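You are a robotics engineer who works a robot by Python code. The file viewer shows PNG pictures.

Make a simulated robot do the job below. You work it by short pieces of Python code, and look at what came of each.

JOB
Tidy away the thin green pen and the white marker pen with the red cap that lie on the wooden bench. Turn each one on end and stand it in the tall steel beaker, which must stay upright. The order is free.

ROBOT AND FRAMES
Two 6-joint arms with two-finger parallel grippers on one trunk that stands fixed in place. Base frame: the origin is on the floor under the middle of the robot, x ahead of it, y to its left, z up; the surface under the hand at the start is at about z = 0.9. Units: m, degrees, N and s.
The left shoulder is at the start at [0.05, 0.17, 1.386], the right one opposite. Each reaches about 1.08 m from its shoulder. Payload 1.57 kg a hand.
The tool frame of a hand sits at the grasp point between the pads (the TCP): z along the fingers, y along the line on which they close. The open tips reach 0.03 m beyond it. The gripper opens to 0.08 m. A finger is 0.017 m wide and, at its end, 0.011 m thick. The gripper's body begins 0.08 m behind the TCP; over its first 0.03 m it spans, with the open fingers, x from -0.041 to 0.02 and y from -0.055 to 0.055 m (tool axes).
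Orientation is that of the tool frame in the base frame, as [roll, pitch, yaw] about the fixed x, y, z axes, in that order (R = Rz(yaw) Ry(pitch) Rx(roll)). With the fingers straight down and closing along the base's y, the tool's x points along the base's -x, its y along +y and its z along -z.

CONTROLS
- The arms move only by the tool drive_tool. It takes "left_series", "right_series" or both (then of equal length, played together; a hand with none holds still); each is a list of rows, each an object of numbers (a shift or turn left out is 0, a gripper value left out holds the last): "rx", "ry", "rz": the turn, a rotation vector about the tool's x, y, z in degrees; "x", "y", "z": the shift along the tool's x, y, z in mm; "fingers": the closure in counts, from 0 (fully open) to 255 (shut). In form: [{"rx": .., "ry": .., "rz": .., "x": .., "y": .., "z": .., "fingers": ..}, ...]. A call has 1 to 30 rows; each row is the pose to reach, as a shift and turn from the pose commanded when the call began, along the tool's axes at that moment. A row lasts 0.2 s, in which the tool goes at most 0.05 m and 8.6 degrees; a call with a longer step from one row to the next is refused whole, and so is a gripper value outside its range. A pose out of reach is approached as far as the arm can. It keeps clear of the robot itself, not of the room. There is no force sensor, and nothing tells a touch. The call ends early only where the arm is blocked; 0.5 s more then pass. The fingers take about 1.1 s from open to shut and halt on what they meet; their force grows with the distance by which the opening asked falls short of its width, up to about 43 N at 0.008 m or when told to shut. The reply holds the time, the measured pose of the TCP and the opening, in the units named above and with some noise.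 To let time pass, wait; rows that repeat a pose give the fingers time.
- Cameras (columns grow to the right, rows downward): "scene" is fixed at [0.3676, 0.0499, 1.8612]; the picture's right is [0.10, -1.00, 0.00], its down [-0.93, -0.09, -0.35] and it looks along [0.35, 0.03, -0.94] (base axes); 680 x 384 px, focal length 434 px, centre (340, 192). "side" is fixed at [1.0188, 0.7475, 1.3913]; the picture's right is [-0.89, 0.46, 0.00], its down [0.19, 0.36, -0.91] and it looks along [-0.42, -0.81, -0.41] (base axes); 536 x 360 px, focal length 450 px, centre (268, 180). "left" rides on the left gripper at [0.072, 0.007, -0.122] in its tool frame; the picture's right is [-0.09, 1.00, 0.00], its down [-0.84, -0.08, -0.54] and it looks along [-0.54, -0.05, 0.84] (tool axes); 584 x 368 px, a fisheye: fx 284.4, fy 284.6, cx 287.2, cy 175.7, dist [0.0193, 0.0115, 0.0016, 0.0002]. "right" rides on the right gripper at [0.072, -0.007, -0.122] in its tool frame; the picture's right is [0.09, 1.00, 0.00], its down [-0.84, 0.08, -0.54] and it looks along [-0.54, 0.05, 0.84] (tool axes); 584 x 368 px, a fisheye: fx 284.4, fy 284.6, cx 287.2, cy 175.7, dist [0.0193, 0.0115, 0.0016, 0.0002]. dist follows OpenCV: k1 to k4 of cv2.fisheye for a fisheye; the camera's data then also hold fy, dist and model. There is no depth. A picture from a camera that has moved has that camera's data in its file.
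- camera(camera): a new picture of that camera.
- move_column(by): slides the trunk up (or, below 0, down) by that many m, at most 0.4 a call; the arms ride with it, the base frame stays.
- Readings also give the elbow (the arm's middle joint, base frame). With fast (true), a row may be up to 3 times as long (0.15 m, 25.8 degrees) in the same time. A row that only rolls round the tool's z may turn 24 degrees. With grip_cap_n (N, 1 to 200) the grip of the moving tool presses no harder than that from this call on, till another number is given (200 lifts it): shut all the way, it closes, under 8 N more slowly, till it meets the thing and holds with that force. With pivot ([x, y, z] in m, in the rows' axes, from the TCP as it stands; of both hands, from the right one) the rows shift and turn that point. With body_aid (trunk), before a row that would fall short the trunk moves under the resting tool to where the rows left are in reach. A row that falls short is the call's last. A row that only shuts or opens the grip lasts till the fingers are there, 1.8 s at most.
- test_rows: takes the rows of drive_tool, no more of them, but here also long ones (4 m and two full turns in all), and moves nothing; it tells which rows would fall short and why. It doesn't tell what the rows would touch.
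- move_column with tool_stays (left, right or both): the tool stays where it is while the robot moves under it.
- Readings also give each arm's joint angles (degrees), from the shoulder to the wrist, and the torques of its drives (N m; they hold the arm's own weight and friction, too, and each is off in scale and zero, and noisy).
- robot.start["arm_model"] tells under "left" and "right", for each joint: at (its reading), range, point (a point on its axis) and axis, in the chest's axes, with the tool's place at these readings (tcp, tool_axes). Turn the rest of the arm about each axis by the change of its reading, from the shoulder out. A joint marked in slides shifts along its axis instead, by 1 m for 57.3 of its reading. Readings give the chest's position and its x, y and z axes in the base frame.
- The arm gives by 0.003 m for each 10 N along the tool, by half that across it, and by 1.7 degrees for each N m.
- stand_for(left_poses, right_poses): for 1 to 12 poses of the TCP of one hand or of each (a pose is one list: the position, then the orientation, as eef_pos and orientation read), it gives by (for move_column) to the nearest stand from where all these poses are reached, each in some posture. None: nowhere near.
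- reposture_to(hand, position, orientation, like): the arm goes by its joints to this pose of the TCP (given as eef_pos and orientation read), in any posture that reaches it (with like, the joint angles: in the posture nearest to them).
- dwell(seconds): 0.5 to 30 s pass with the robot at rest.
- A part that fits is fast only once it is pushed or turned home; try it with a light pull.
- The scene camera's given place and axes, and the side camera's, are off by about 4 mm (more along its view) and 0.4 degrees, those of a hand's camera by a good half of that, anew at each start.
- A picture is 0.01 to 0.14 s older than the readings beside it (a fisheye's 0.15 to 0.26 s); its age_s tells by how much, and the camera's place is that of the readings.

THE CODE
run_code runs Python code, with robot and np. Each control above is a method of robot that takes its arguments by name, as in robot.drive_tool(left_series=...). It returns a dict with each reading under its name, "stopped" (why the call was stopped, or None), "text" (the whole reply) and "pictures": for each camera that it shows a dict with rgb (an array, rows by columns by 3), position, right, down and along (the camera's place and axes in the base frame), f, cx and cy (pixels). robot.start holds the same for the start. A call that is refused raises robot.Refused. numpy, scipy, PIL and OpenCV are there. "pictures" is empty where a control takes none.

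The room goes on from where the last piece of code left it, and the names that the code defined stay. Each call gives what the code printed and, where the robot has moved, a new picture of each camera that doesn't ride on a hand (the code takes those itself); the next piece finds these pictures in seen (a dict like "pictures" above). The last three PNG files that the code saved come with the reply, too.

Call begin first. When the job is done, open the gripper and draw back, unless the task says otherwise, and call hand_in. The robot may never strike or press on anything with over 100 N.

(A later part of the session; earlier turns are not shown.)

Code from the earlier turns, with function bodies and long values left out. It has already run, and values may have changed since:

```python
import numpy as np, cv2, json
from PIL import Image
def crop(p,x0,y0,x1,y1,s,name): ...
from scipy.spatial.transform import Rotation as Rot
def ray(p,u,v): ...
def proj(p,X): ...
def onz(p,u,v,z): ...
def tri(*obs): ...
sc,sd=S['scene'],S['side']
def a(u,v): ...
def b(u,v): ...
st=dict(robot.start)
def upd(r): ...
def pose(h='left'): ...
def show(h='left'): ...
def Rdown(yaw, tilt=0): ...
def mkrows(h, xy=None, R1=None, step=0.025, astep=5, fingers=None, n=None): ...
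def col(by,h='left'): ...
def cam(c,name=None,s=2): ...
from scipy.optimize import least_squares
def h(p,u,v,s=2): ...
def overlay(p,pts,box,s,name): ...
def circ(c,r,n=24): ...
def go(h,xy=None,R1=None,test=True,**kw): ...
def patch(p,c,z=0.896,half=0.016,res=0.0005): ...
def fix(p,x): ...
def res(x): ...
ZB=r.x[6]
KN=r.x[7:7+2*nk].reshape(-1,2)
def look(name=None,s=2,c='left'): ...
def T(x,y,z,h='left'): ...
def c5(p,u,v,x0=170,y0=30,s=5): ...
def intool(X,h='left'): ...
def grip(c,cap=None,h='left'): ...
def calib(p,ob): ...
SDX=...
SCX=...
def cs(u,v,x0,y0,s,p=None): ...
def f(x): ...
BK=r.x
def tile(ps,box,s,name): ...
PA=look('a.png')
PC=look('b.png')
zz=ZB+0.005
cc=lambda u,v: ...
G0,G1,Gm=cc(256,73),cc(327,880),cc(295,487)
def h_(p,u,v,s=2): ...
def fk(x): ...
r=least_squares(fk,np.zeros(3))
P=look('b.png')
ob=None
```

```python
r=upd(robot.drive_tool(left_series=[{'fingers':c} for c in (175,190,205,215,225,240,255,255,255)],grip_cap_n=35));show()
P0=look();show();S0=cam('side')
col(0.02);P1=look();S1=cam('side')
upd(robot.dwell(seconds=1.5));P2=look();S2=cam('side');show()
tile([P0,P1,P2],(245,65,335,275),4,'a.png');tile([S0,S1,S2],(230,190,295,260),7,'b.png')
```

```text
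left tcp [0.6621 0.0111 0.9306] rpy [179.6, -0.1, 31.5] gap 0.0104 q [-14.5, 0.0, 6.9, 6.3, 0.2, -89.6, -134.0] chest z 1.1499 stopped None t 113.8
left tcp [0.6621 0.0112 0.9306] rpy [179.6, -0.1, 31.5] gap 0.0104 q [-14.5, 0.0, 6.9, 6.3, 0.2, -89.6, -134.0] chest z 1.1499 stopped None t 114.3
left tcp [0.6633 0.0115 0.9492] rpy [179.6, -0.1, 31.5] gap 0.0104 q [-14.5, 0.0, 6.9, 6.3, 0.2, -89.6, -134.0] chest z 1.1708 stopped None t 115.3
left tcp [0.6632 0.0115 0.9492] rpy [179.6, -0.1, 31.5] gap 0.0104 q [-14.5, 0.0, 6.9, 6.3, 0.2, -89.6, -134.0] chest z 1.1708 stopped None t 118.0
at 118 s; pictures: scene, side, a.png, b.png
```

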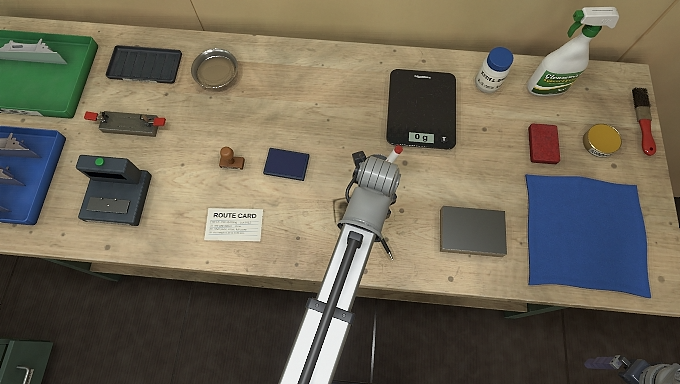

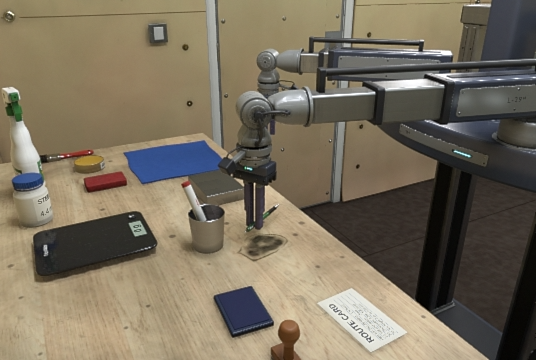

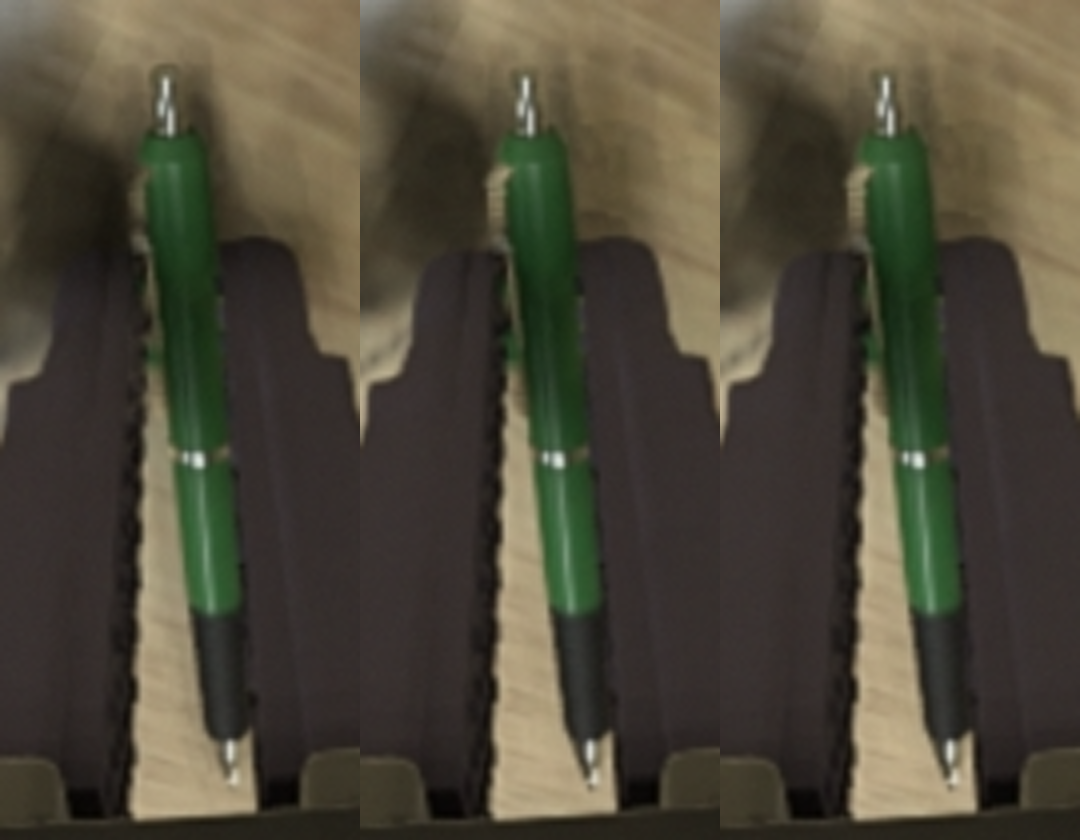

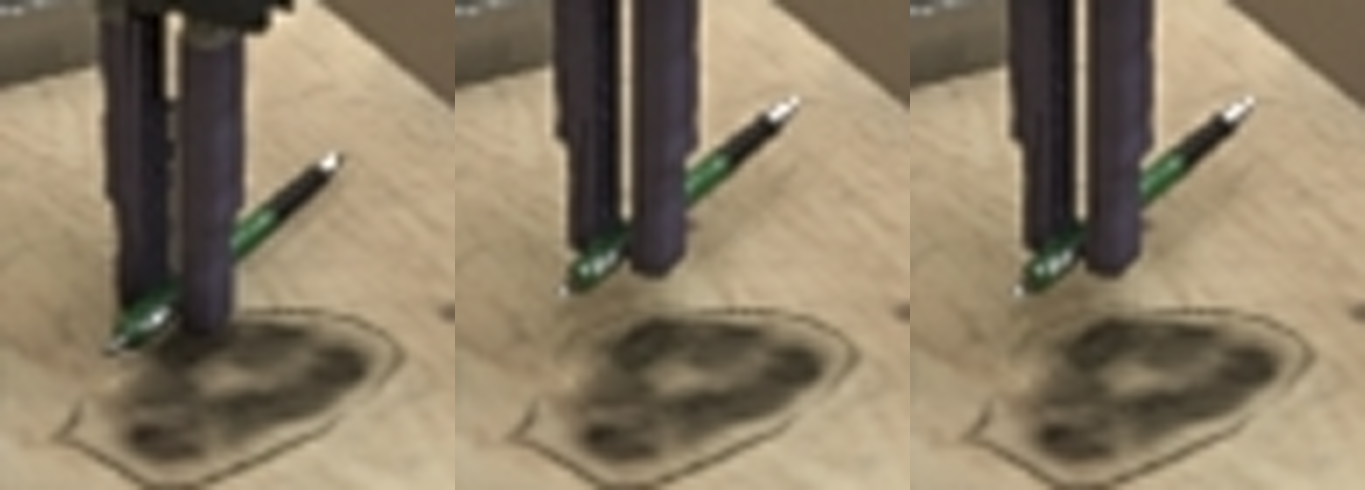

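```python
col(0.10)
go('left',(0.665,0.0),Rdown(33,42),astep=2.5)
def Rpen(lean,lh,fh):
    l,lh,fh=np.radians([lean,lh,fh])
    x=np.array([np.sin(l)*np.cos(lh),np.sin(l)*np.sin(lh),np.cos(l)])
    z=np.array([np.cos(fh),np.sin(fh),0]);z[2]=-(x[:2]@z[:2])/x[2];z/=np.linalg.norm(z)
    return Rot.from_matrix(np.stack([x,np.cross(z,x),z],1))
Rg=Rpen(8,70,35)
go('left',(0.68,0.0),Rg,astep=2.5)
P=look('b.png');show();Sd=fix(cam('side'),SDX);Sc=fix(cam('scene'),SCX)
crop(Sc,340,130,420,210,10,'a.png');crop(Sd,160,20,340,260,4,'c.png')
```

```text
left tcp [0.6632 0.0107 1.0493] rpy [179.6, -0.1, 31.5] gap 0.0104 q [-14.5, 0.0, 6.9, 6.3, 0.2, -89.6, -134.0] chest z 1.2695 stopped None t 119.8
left tcp [0.6649 0.001  1.1074] rpy [-179.8, -41.7, 32.6] gap 0.0104 q [-26.9, 0.0, 4.6, 4.0, -37.6, -70.4, -113.7] chest z 1.2702 stopped None t 125.1
  >> ["left joints allow a turn about the tool's z of: [50.0, -280.0]"]
left tcp [ 0.6791 -0.0035  1.2464] rpy [143.4, -82.0, 71.9] gap 0.0103 q [-33.4, 0.0, 4.3, 3.7, -83.1, -68.5, -87.7] chest z 1.2702 stopped None t 131.0
  >> ["left joints allow a turn about the tool's z of: [80.0, -260.0]"]
left tcp [ 0.6791 -0.0034  1.2464] rpy [143.4, -81.9, 71.9] gap 0.0103 q [-33.4, 0.0, 4.3, 3.7, -83.1, -68.5, -87.7] chest z 1.2702 stopped None t 131.6
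at 132 s; pictures: scene, side, b.png, a.png, c.png
```

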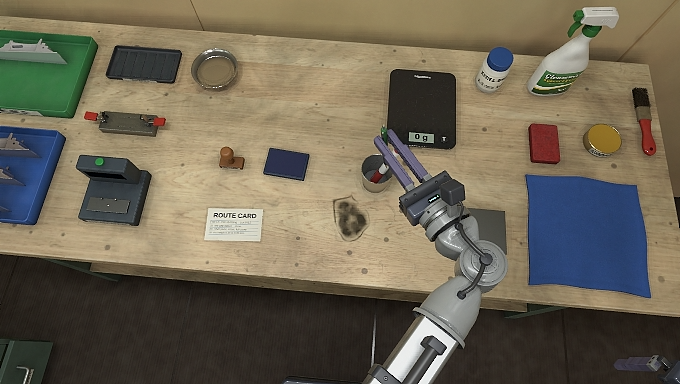

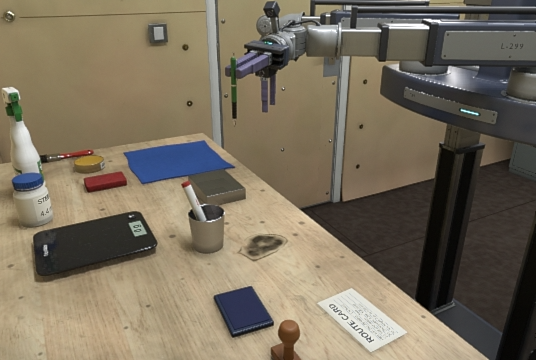

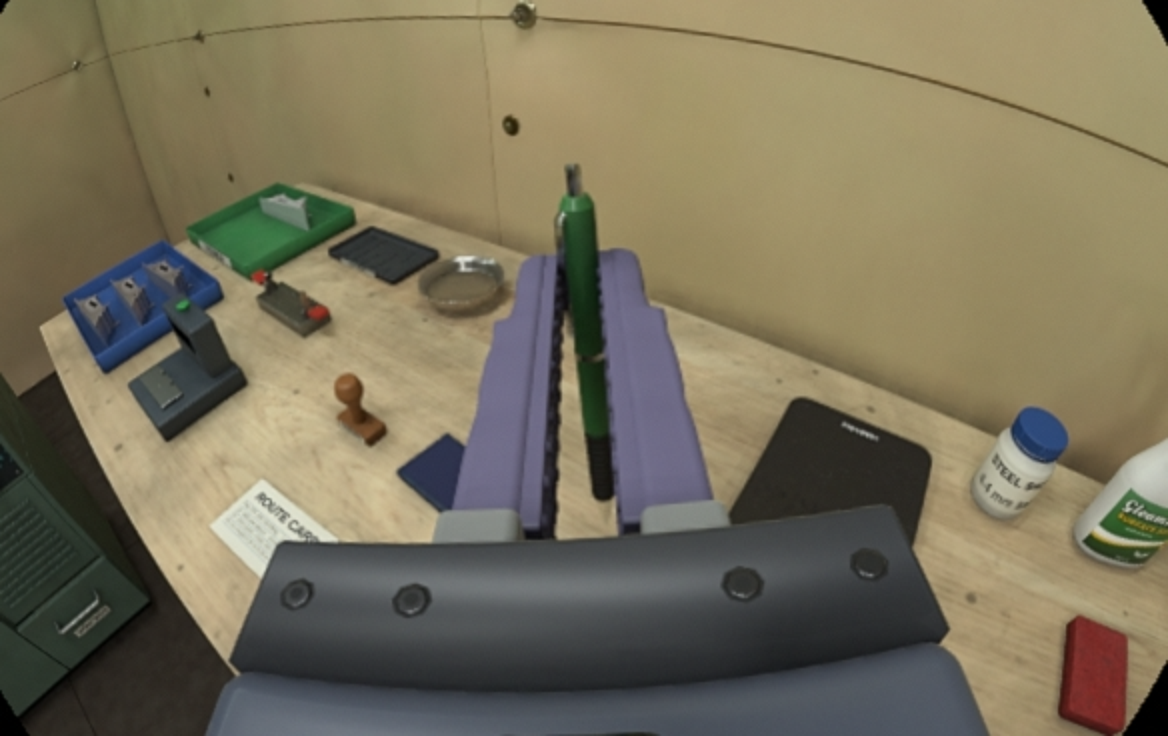

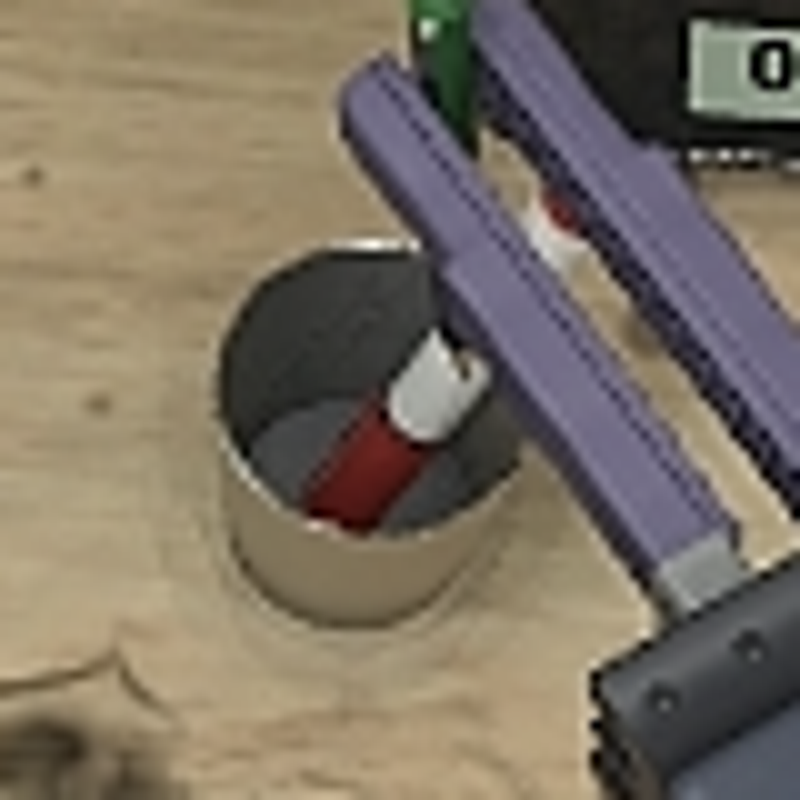

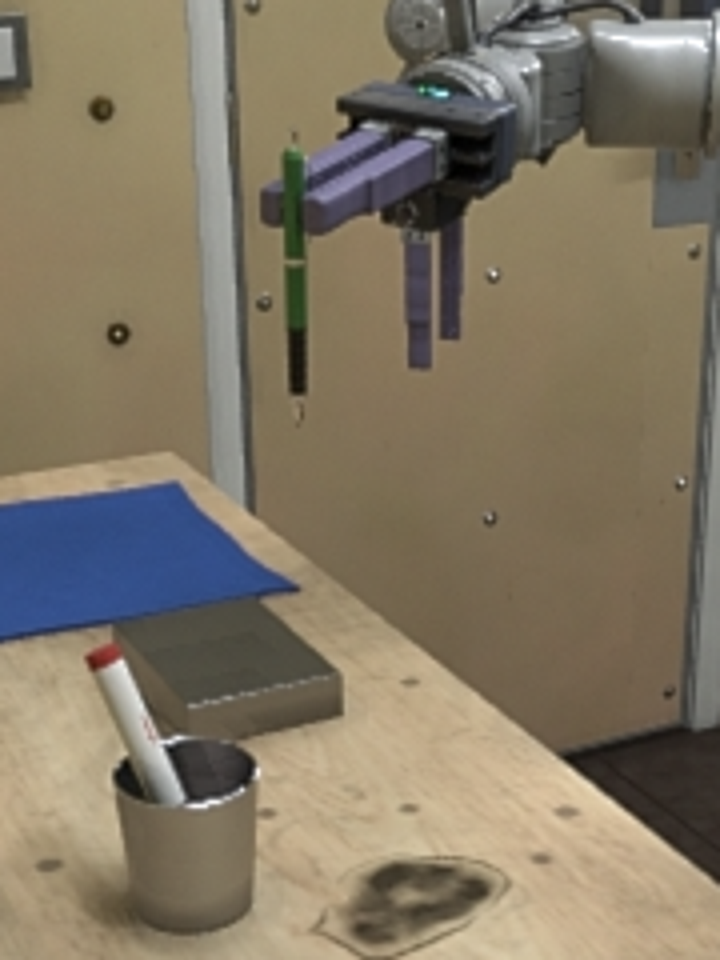

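```python
dz=np.array([0,0,0.0035])
def up(p):
    q=dict(p);q['position']=p['position']+dz;return q
ZB2=0.8995;BK2=BK.copy();BK2[2]+=0.0035
Sd2,Sc2=up(Sd),up(Sc)
GT,e=tri(cs(299,426,160,20,4,Sd2),cs(465,378,340,130,10,Sc2));print('tip',GT,e,intool(GT))
for nm,uu,vv in [('tip',299,426),('ring',295,264),('click',295,131)]:
    o,d=ray(*cs(uu,vv,160,20,4,Sd2));p0,R0=pose();n=R0.apply([0,1,0]);X=o+d*((p0-o)@n+0.001)/(d@n);print(nm,'in finger plane',intool(X))
print('hand cam: click,ring,gripend',[intool((lambda o,d:o+d*((T(0,0,0.026)-o)@pose()[1].apply([0,0,1]))/(d@pose()[1].apply([0,0,1])))(*ray(*h_(P,u_,v_)))) for u_,v_ in [(572,165),(592,357),(603,497)]])
mt,e=tri(cs(104,652,160,20,4,Sd2),h_(up(PA),368,302));print('marker top',mt,e)
mb,e=tri(cs(413,418,340,130,10,Sc2),h_(up(PA),472,235),h_(up(PC),700,8));print('marker band',mb,e)
ax=(mt-mb)/np.linalg.norm(mt-mb);mf=mt-ax*0.131;print('foot centre',mf,'rel',mf-BK2[:3],'lean',np.degrees(np.arccos(ax[2])),'heading',np.degrees(np.arctan2(ax[1],ax[0])),np.linalg.norm(mt-mb))
```

```text
tip [ 0.6944 -0.0035  1.1389] [0.0, 0.0] [-0.1058 -0.      0.0246]
tip in finger plane [-0.1067  0.001   0.0229]
ring in finger plane [-0.0258  0.001   0.0238]
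click in finger plane [0.034  0.001  0.0217]
hand cam: click,ring,gripend [array([0.0351, 0.0025, 0.026 ]), array([-0.0247,  0.0025,  0.026 ]), array([-0.0875,  0.0015,  0.026 ])]
marker top [ 0.7892 -0.0347  1.0287] [0.0, 0.0]
marker band [ 0.7668 -0.0057  0.9541] [0.0004, 0.001, 0.0008]
foot centre [0.7539 0.011  0.9112] rel [-0.0108  0.007  -0.0634] lean 26.170534261337167 heading -52.31100541847506 0.08310596832659173
at 132 s; pictures: none, as the robot has not moved
```

```python
GTt=np.array([-0.1062,0.0005,0.024]);GCt=np.array([0.034,0.001,0.023])
spot=BK2[:2]+0.013*np.array([np.cos(np.radians(50)),np.sin(np.radians(50))])
tg=spot-Rg.apply(GTt)[:2]
go('left',tg,Rg,step=0.01)
print('tip',T(*GTt),'spot',spot)
col(1.0-T(*GTt)[2])
P=look('b.png');show();print('tip',T(*GTt))
Sd=up(fix(cam('side'),SDX));Sc=up(fix(cam('scene'),SCX))
pts=np.r_[circ(BK2[:3],BK2[3]),[T(*GTt),T(*GCt),[*spot,0.903]]]
overlay(Sc,pts,(340,110,440,210),9,'a.png');overlay(Sd,pts,(160,110,300,260),6,'c.png')
```

```text
left tcp [0.7579 0.0173 1.2462] rpy [145.6, -82.2, 69.7] gap 0.0103 q [-27.6, 0.0, 5.9, 5.4, -82.7, -62.8, -88.8] chest z 1.2702 stopped None t 134.5
  >> ["left joints allow a turn about the tool's z of: [80.0, -260.0]"]
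tip [0.7727 0.0171 1.1383] spot [0.7731 0.014 ]
left tcp [0.7584 0.0171 1.1074] rpy [146.2, -82.4, 69.0] gap 0.0103 q [-27.7, 0.0, 5.9, 5.4, -82.9, -62.9, -89.0] chest z 1.1319 stopped None t 136.6
left tcp [0.7585 0.017  1.1072] rpy [146.3, -82.4, 68.9] gap 0.0103 q [-27.7, 0.0, 5.9, 5.4, -82.8, -62.9, -89.0] chest z 1.1319 stopped None t 137.2
tip [0.7733 0.0172 0.9993]
at 137 s; pictures: scene, side, b.png, a.png, c.png
```

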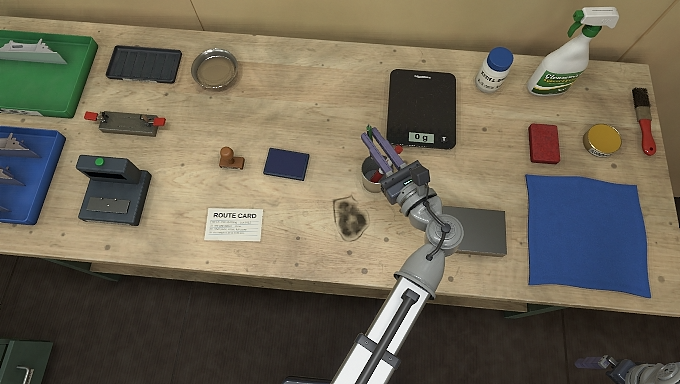

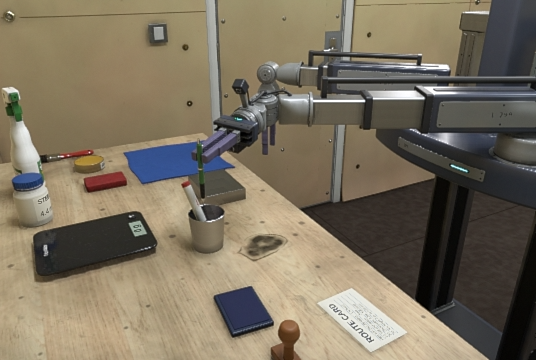

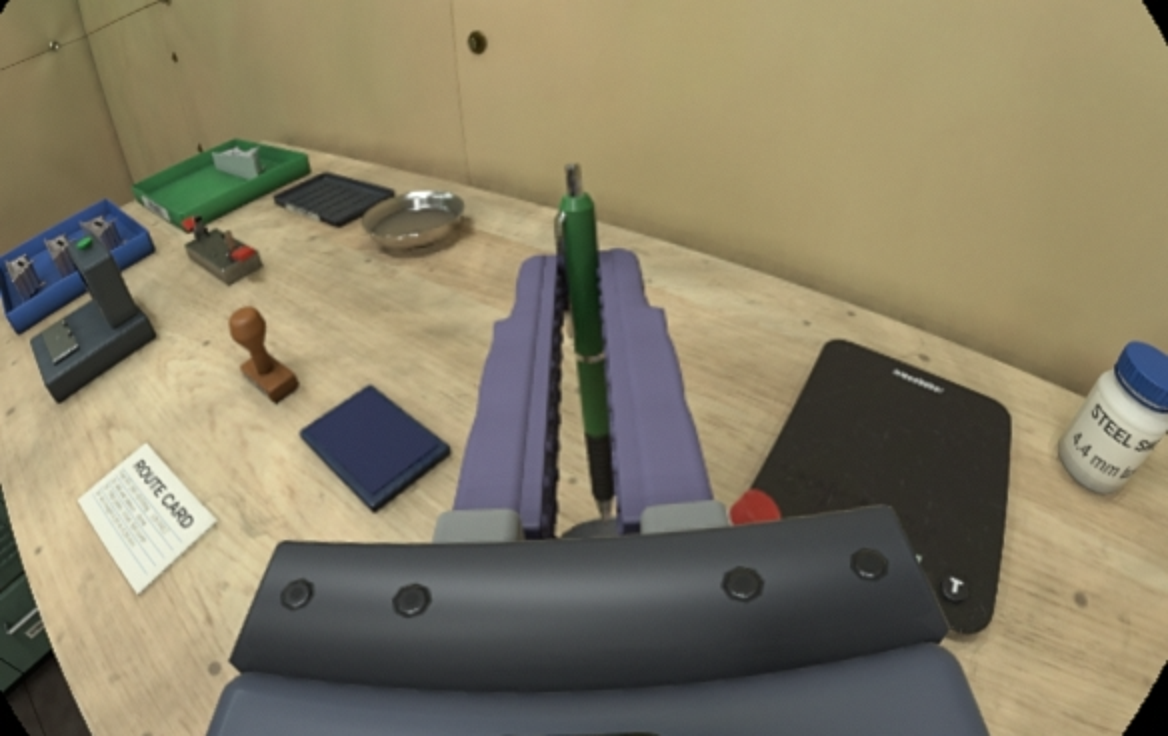

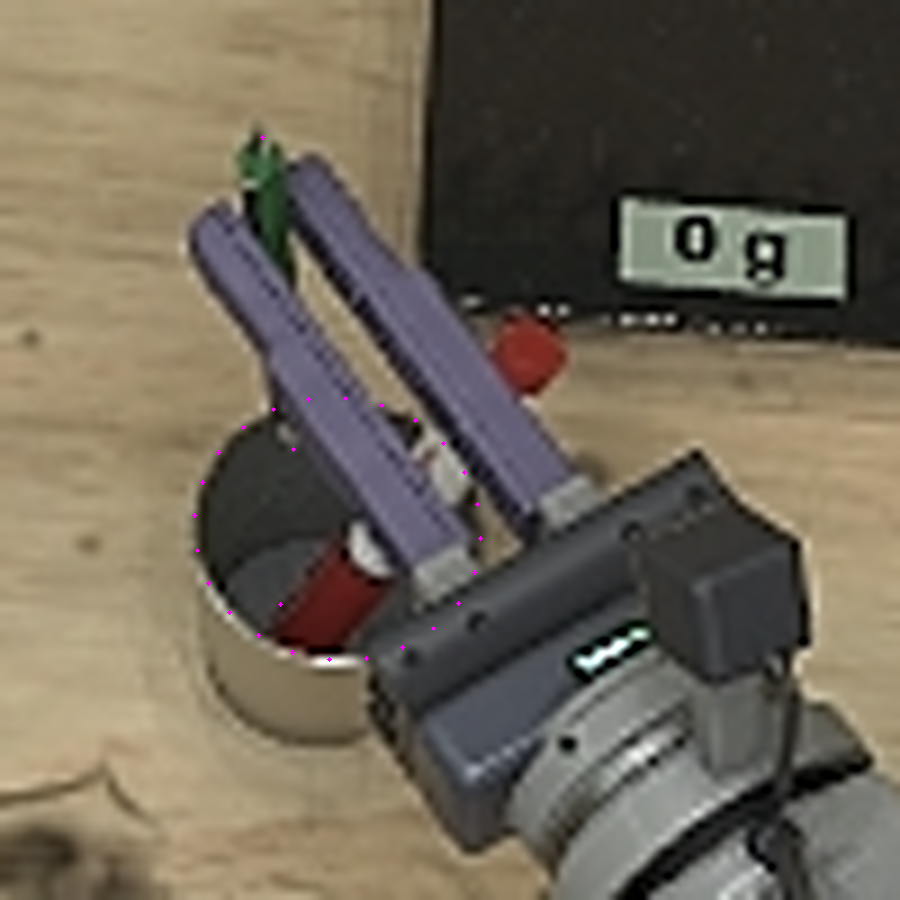

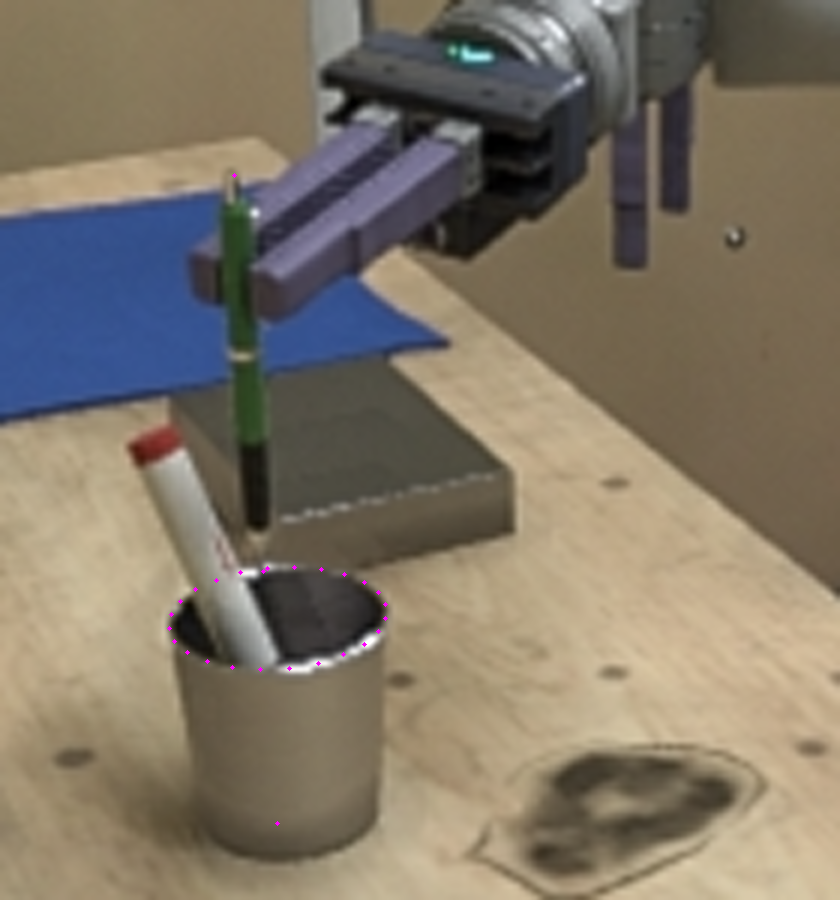

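```python
go('left',pose()[0][:2]+[-0.0015,-0.003],None,n=3)
upd(robot.dwell(seconds=0.6));print('tip',T(*GTt))
col(-0.05);P1=look();S1=cam('side');C1=cam('scene');print('tip',T(*GTt))
col(0.915-T(*GTt)[2]);P2=look();S2=cam('side');C2=cam('scene');show();print('tip',T(*GTt),st['left_joint torques'])
tile([P1,P2],(225,70,405,280),3,'a.png');tile([S1,S2],(170,140,270,260),6,'b.png');tile([C1,C2],(350,125,420,200),8,'c.png')
```

```text
left tcp [0.7572 0.0143 1.1066] rpy [146.2, -82.5, 69.2] gap 0.0103 q [-28.0, 0.0, 6.0, 5.4, -82.9, -63.2, -88.9] chest z 1.1319 stopped None t 138.4
  >> ["left joints allow a turn about the tool's z of: [80.0, -260.0]"]
tip [0.7721 0.0147 0.9987]
left tcp [0.7573 0.0146 1.059 ] rpy [146.4, -82.4, 68.9] gap 0.0103 q [-28.0, 0.0, 6.0, 5.4, -82.8, -63.2, -88.9] chest z 1.0824 stopped None t 140.2
tip [0.7721 0.0145 0.9511]
left tcp [0.7578 0.0145 1.0215] rpy [146.1, -82.4, 69.2] gap 0.0103 q [-28.0, 0.0, 6.0, 5.4, -82.9, -63.2, -88.9] chest z 1.0461 stopped None t 141.9
left tcp [0.7579 0.0145 1.0214] rpy [146.1, -82.4, 69.1] gap 0.0103 q [-27.9, 0.0, 6.0, 5.4, -82.9, -63.2, -88.9] chest z 1.0461 stopped None t 142.5
tip [0.7727 0.0146 0.9135] [-0.16, 0.04, 0.08, -0.05, -0.89, 0.06, -0.01]
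at 142 s; pictures: scene, side, a.png, b.png, c.png
```

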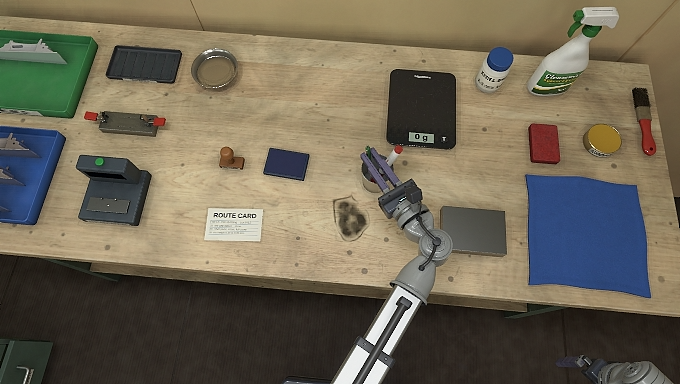

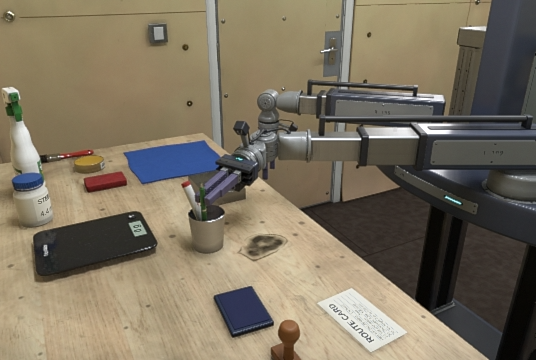

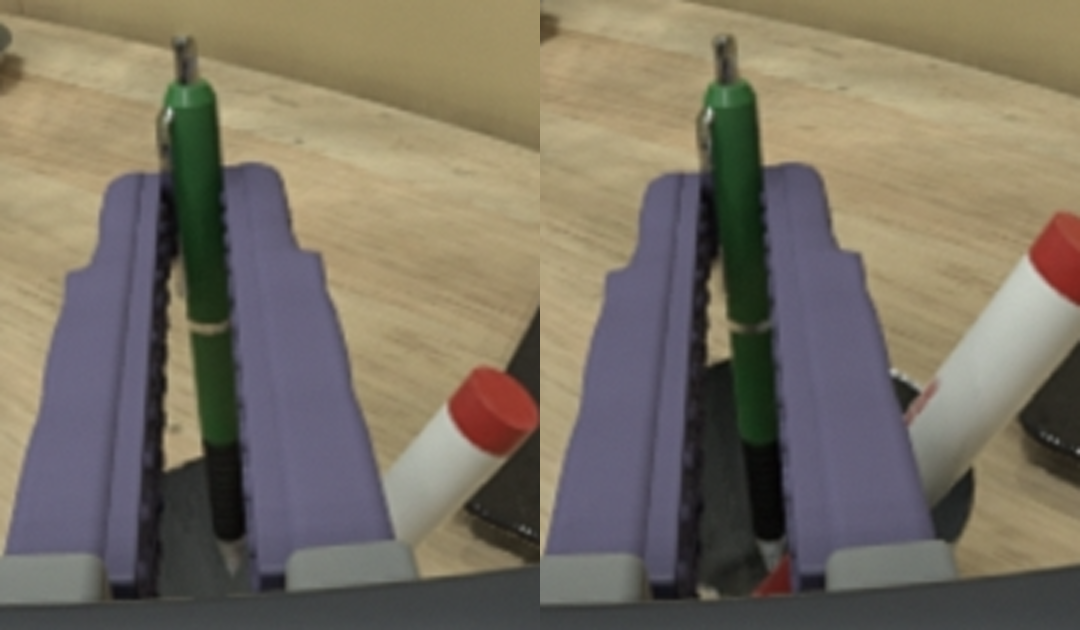

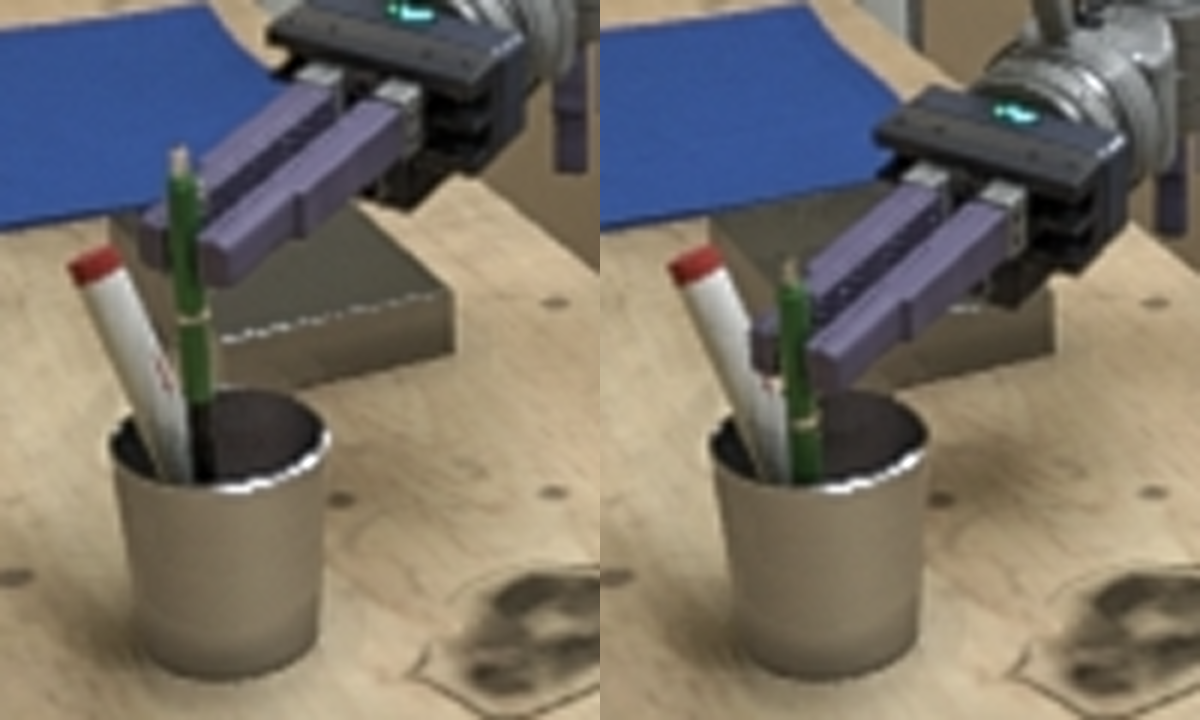

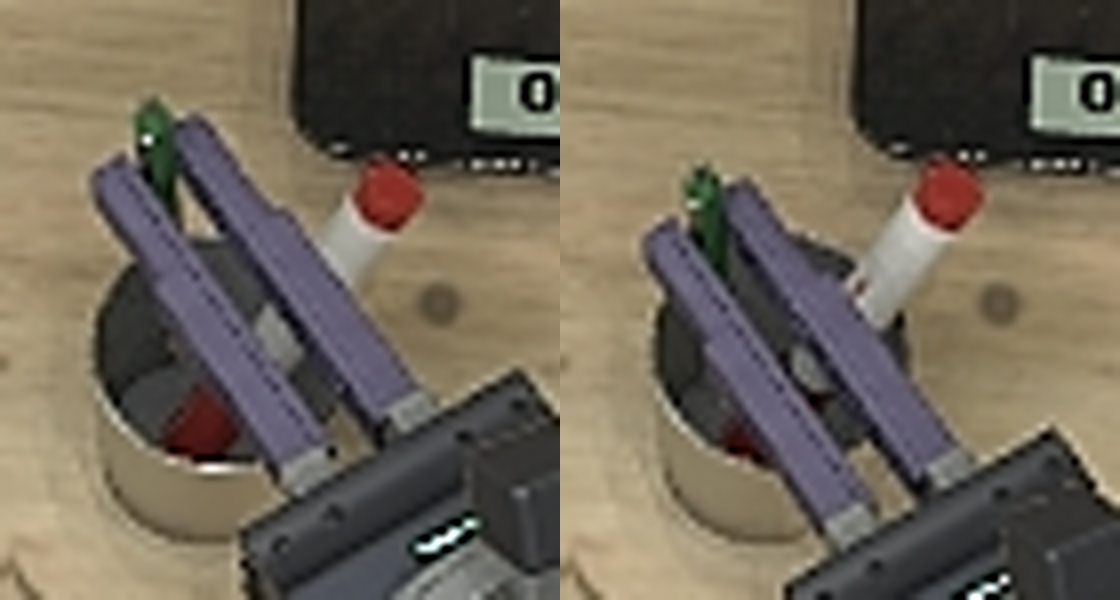

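```python
col(-0.008);P1=look();S1=cam('side');C1=cam('scene');print('tip',T(*GTt),st['left_joint torques'])
r=upd(robot.drive_tool(left_series=[{'fingers':c} for c in (225,215,205,195,185)]));show()
upd(robot.dwell(seconds=1.5));P2=look();S2=cam('side');C2=cam('scene');show()
tile([P1,P2],(225,70,405,280),3,'a.png');tile([S1,S2],(170,140,270,260),6,'b.png');tile([C1,C2],(350,125,420,200),8,'c.png')
```

```text
left tcp [0.7591 0.0136 1.0129] rpy [146.2, -82.5, 68.9] gap 0.0103 q [-28.0, 0.0, 6.0, 5.4, -82.9, -63.2, -88.9] chest z 1.0378 stopped None t 143.2
tip [0.7737 0.0139 0.9052] [0.02, 0.05, -0.25, 0.0, -0.88, 0.05, -0.01]
left tcp [0.7594 0.014  1.0134] rpy [147.5, -82.4, 67.8] gap 0.022 q [-28.0, 0.0, 6.0, 5.4, -82.8, -63.2, -89.1] chest z 1.0382 stopped None t 145.6
left tcp [0.7594 0.014  1.0134] rpy [147.5, -82.4, 67.8] gap 0.022 q [-28.0, 0.0, 6.0, 5.4, -82.8, -63.2, -89.1] chest z 1.0382 stopped None t 147.7
at 148 s; pictures: scene, side, a.png, b.png, c.png
```

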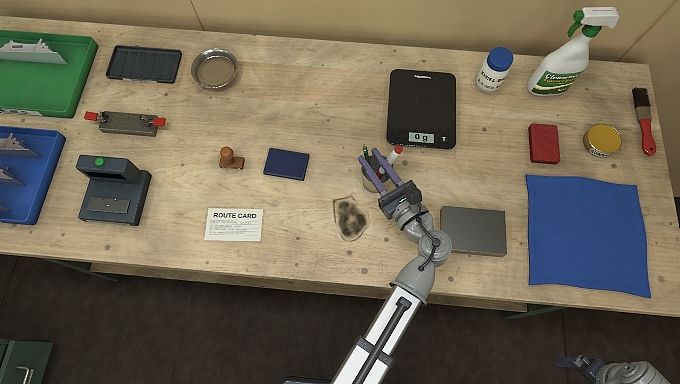

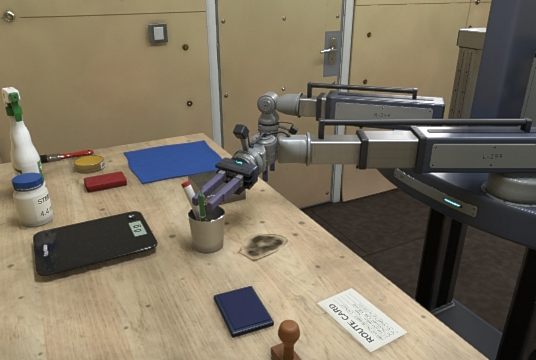

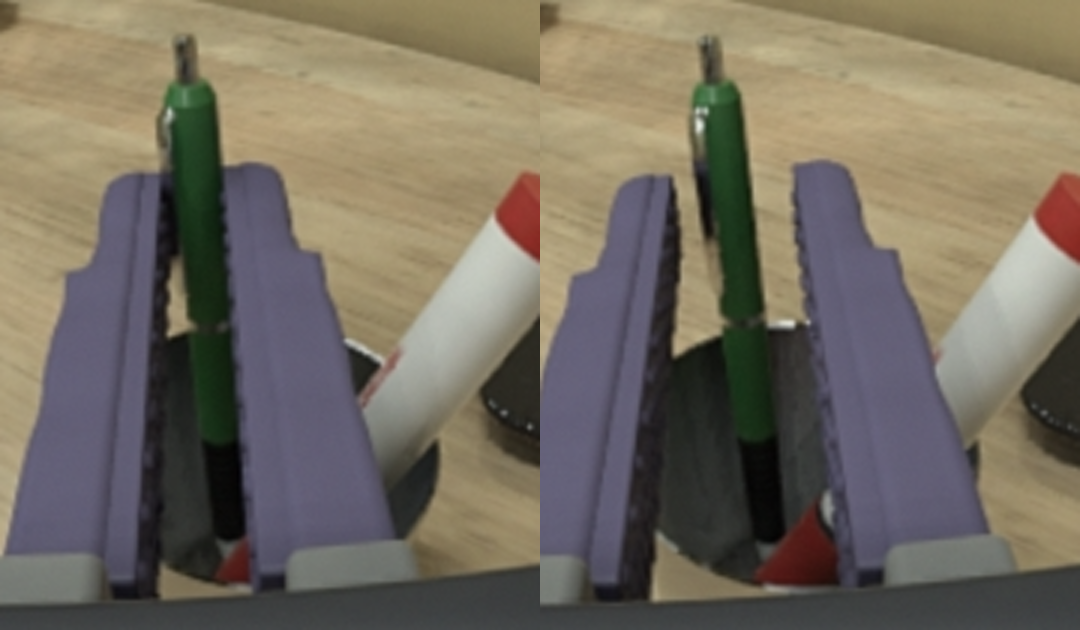

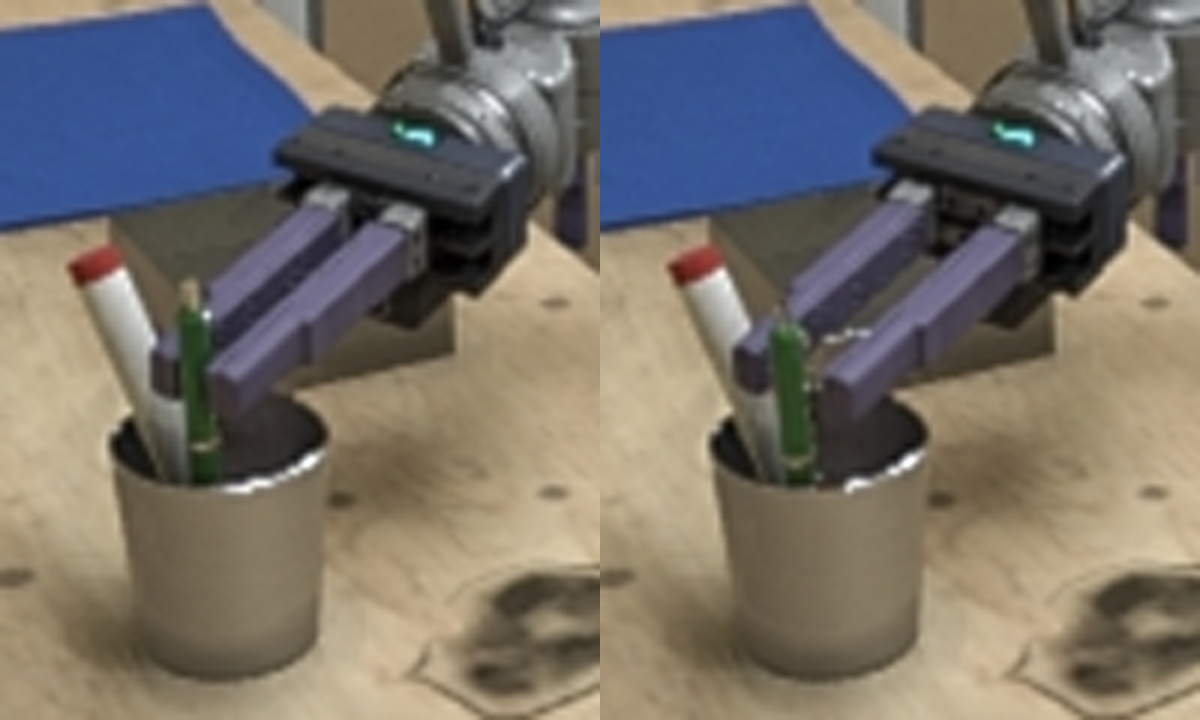

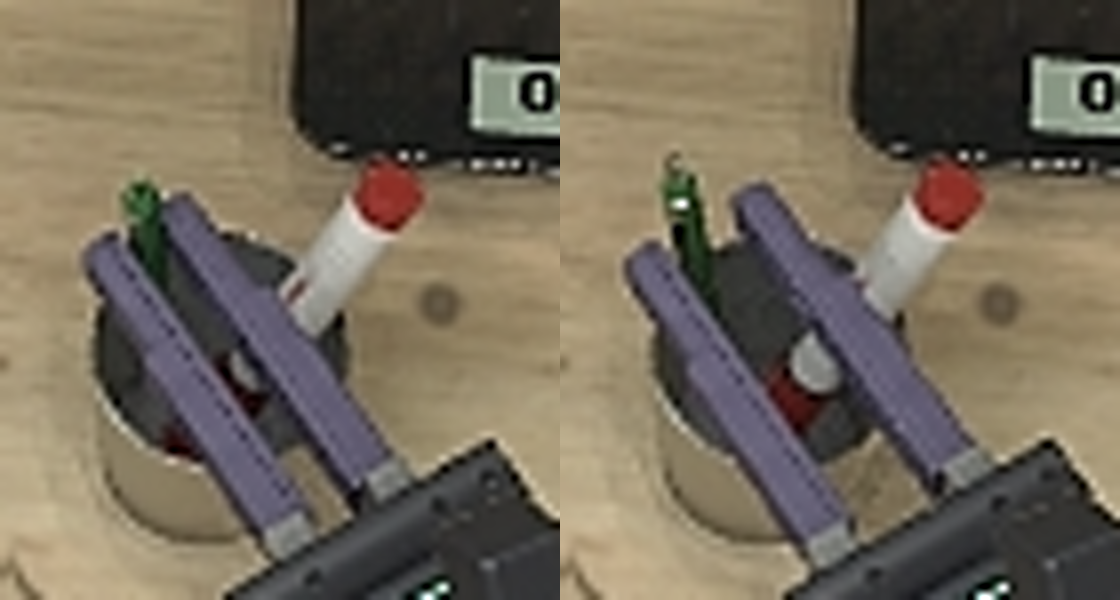

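```python
zd=pose()[1].apply([0,0,1])[:2];zd/=np.linalg.norm(zd)
go('left',pose()[0][:2]-0.09*zd,None,step=0.008)
P1=look('a.png')
col(0.30)
grip(0,200)
```

```text
left tcp [ 0.6852 -0.0377  1.0131] rpy [147.2, -82.5, 68.1] gap 0.022 q [-36.1, 0.0, 4.9, 4.4, -83.3, -71.3, -88.0] chest z 1.0382 stopped None t 151.2
  >> ["left joints allow a turn about the tool's z of: [80.0, -260.0]"]
left tcp [ 0.6848 -0.0389  1.3135] rpy [147.6, -82.5, 67.7] gap 0.022 q [-36.2, 0.0, 4.9, 4.4, -83.3, -71.4, -88.1] chest z 1.3386 stopped None t 155.6
left tcp [ 0.6846 -0.0385  1.3134] rpy [145.2, -82.3, 70.2] gap 0.0799 q [-36.2, 0.0, 4.9, 4.4, -83.4, -71.3, -87.7] chest z 1.3381 stopped None t 156.8
at 157 s; pictures: scene, side, a.png
```

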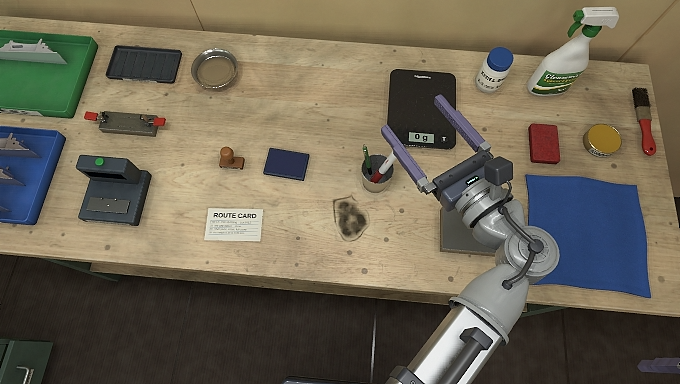

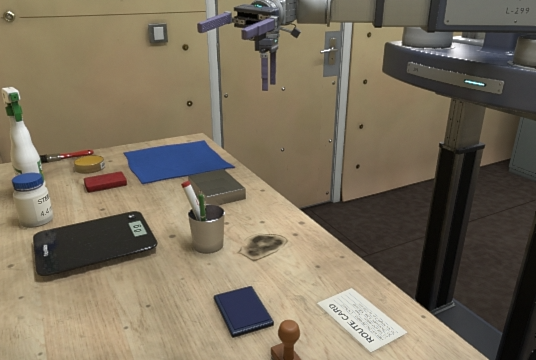

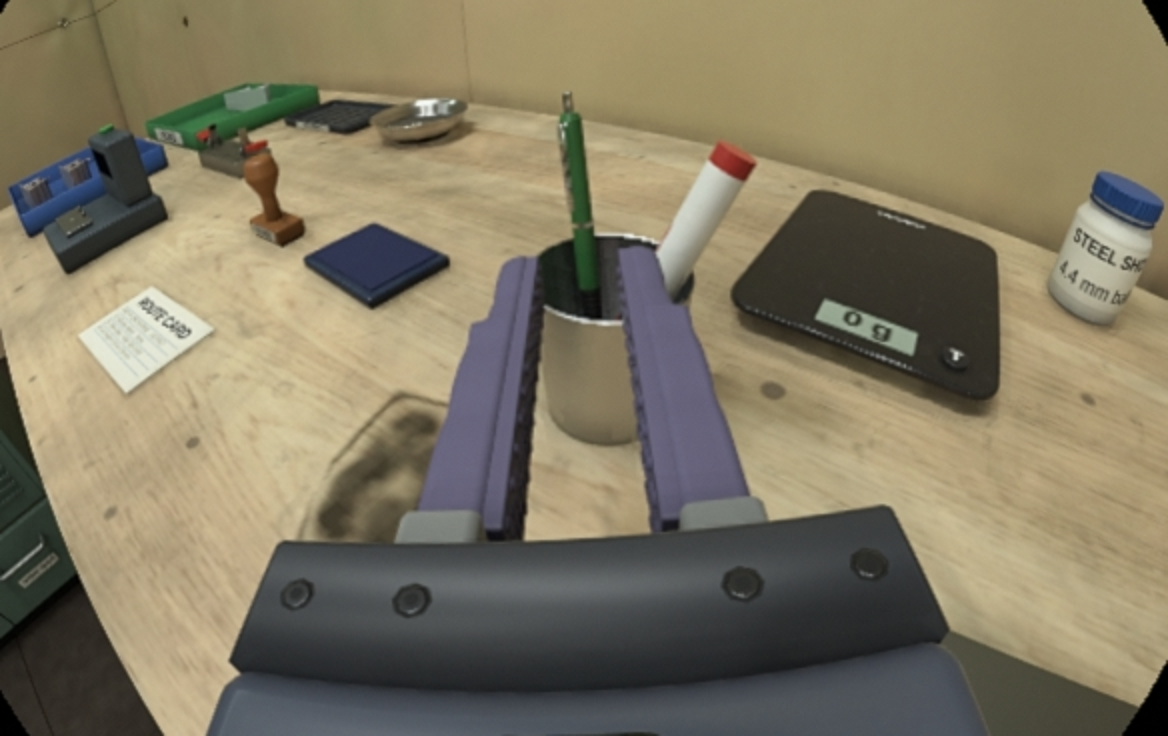

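```python
col(0.047)
go('left',(0.69,0.03),Rdown(35),astep=4.5)
go('left',(0.72,0.06),Rdown(110),astep=5)
go('left',(0.79,0.01),Rdown(180),astep=5)
P=look();crop(P,230,0,360,130,7,'a.png')
go('left',(0.70,0.22),Rdown(180));go('left',(0.62,0.42),Rdown(180))
C1=cam('scene');S1=cam('side')
upd(robot.dwell(seconds=10))
C2=cam('scene');S2=cam('side');show();show('right')
tile([sc,C1,C2],(350,135,415,200),7,'b.png');tile([sd,S1,S2],(170,170,240,260),6,'c.png')
```

```text
left tcp [ 0.6824 -0.0382  1.3609] rpy [145.6, -82.3, 69.7] gap 0.0799 q [-36.2, 0.0, 4.9, 4.4, -83.3, -71.3, -87.7] chest z 1.3852 stopped None t 157.9
left tcp [0.6906 0.0296 1.164 ] rpy [179.9, 0.0, 35.1] gap 0.0799 q [-12.2, 0.0, 7.5, 7.1, 0.1, -89.8, -132.7] chest z 1.3852 stopped None t 164.0
  >> ["left joints allow a turn about the tool's z of: [40.0, -300.0]"]
left tcp [0.7205 0.0604 1.1647] rpy [180.0, -0.3, 110.0] gap 0.0799 q [-9.2, 0.0, 8.2, 7.8, -0.3, -90.0, -60.8] chest z 1.3852 stopped None t 168.9
  >> ["left joints allow a turn about the tool's z of: [110.0, -230.0]"]
left tcp [0.7907 0.0111 1.1659] rpy [179.9, -0.1, 179.9] gap 0.0799 q [-12.1, 0.0, 10.5, 10.0, 0.0, -90.0, 11.9] chest z 1.3852 stopped None t 173.4
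  >> ["left joints allow a turn about the tool's z of: [180.0, -160.0]"]
left tcp [0.699  0.2198 1.1646] rpy [179.9, -0.1, 179.9] gap 0.0799 q [4.3, 0.0, 7.4, 7.0, 0.0, -90.0, -4.5] chest z 1.3856 stopped None t 178.8
  >> ["left joints allow a turn about the tool's z of: [160.0, -170.0]"]
left tcp [0.631 0.395 1.166] rpy [-180.0, -0.1, 179.9] gap 0.0799 q [21.1, 0.0, 6.6, 6.2, 0.1, -90.0, -21.3] chest z 1.3856 stopped None t 182.6
  >> ["left hand out of reach, approached as far as the arm can: row 18 (row 18: the arm can't take that pose from this posture; short by 0.009 m and 0.0 degrees)", "left joints allow a turn about the tool's z of: [150.0, -190.0]"]
Traceback (most recent call last):
  File "code34", line 7, in <module>
    go('left',(0.70,0.22),Rdown(180));go('left',(0.62,0.42),Rdown(180))
                                      ~~^^^^^^^^^^^^^^^^^^^^^^^^^^^^^^^
  File "code9", line 11, in go
    if xy is not None and np.linalg.norm(pose(h)[0][:2]-np.array(xy[:2]))>0.004: raise RuntimeError('short')
                                                                                 ^^^^^^^^^^^^^^^^^^^^^^^^^^^
RuntimeError: short
at 183 s; pictures: scene, side, a.png
```

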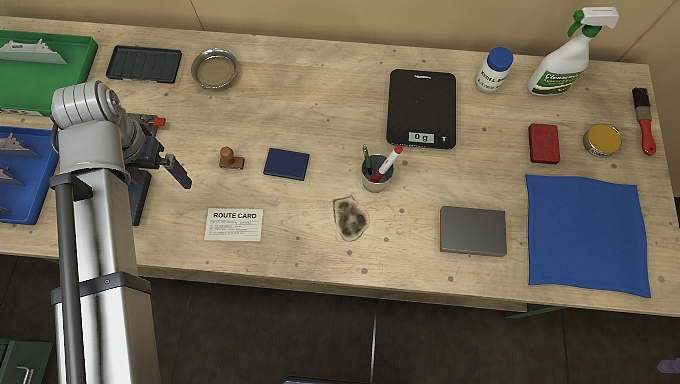

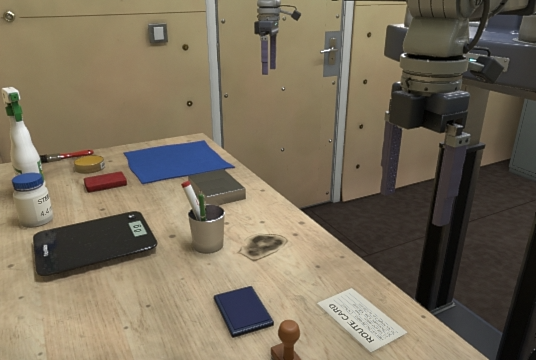

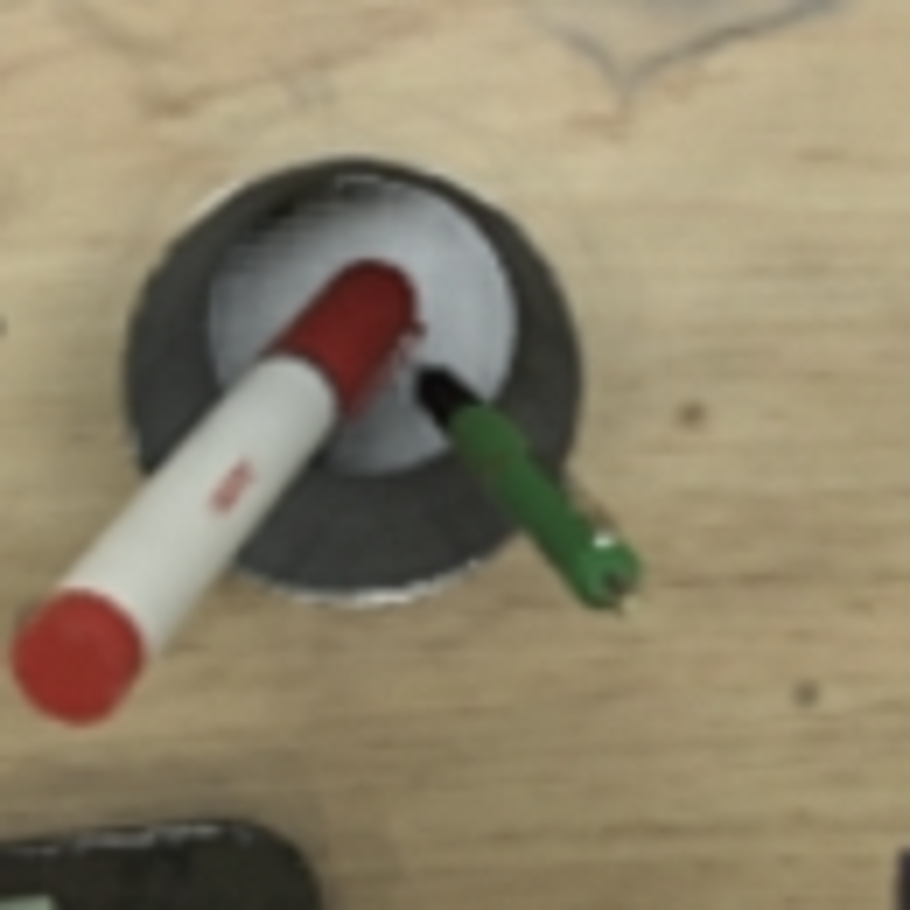

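```python
C1=cam('scene');S1=cam('side')
upd(robot.dwell(seconds=10))
C2=cam('scene');S2=cam('side');show();show('right')
tile([sc,C1,C2],(350,135,415,200),7,'b.png');tile([sd,S1,S2],(170,170,240,260),6,'c.png')
d=np.abs(C2['rgb'].astype(int)-sc['rgb'].astype(int)).max(2)
Image.fromarray(np.clip(d*3,0,255).astype(np.uint8)).resize((1360,768)).save('a.png')
```

```text
left tcp [0.631  0.3948 1.1661] rpy [179.9, -0.1, 179.9] gap 0.0799 q [21.1, 0.0, 6.6, 6.2, 0.0, -90.0, -21.3] chest z 1.3856 stopped None t 192.6
right tcp [ 0.3698 -0.4801  1.1643] rpy [-179.8, 0.0, 137.0] gap 0.08 q [44.0, 0.0, 0.5, 2.2, -0.2, -90.1, -1.1] chest z 1.3856 stopped None t 192.6
at 193 s; pictures: scene, side, b.png, c.png, a.png
```

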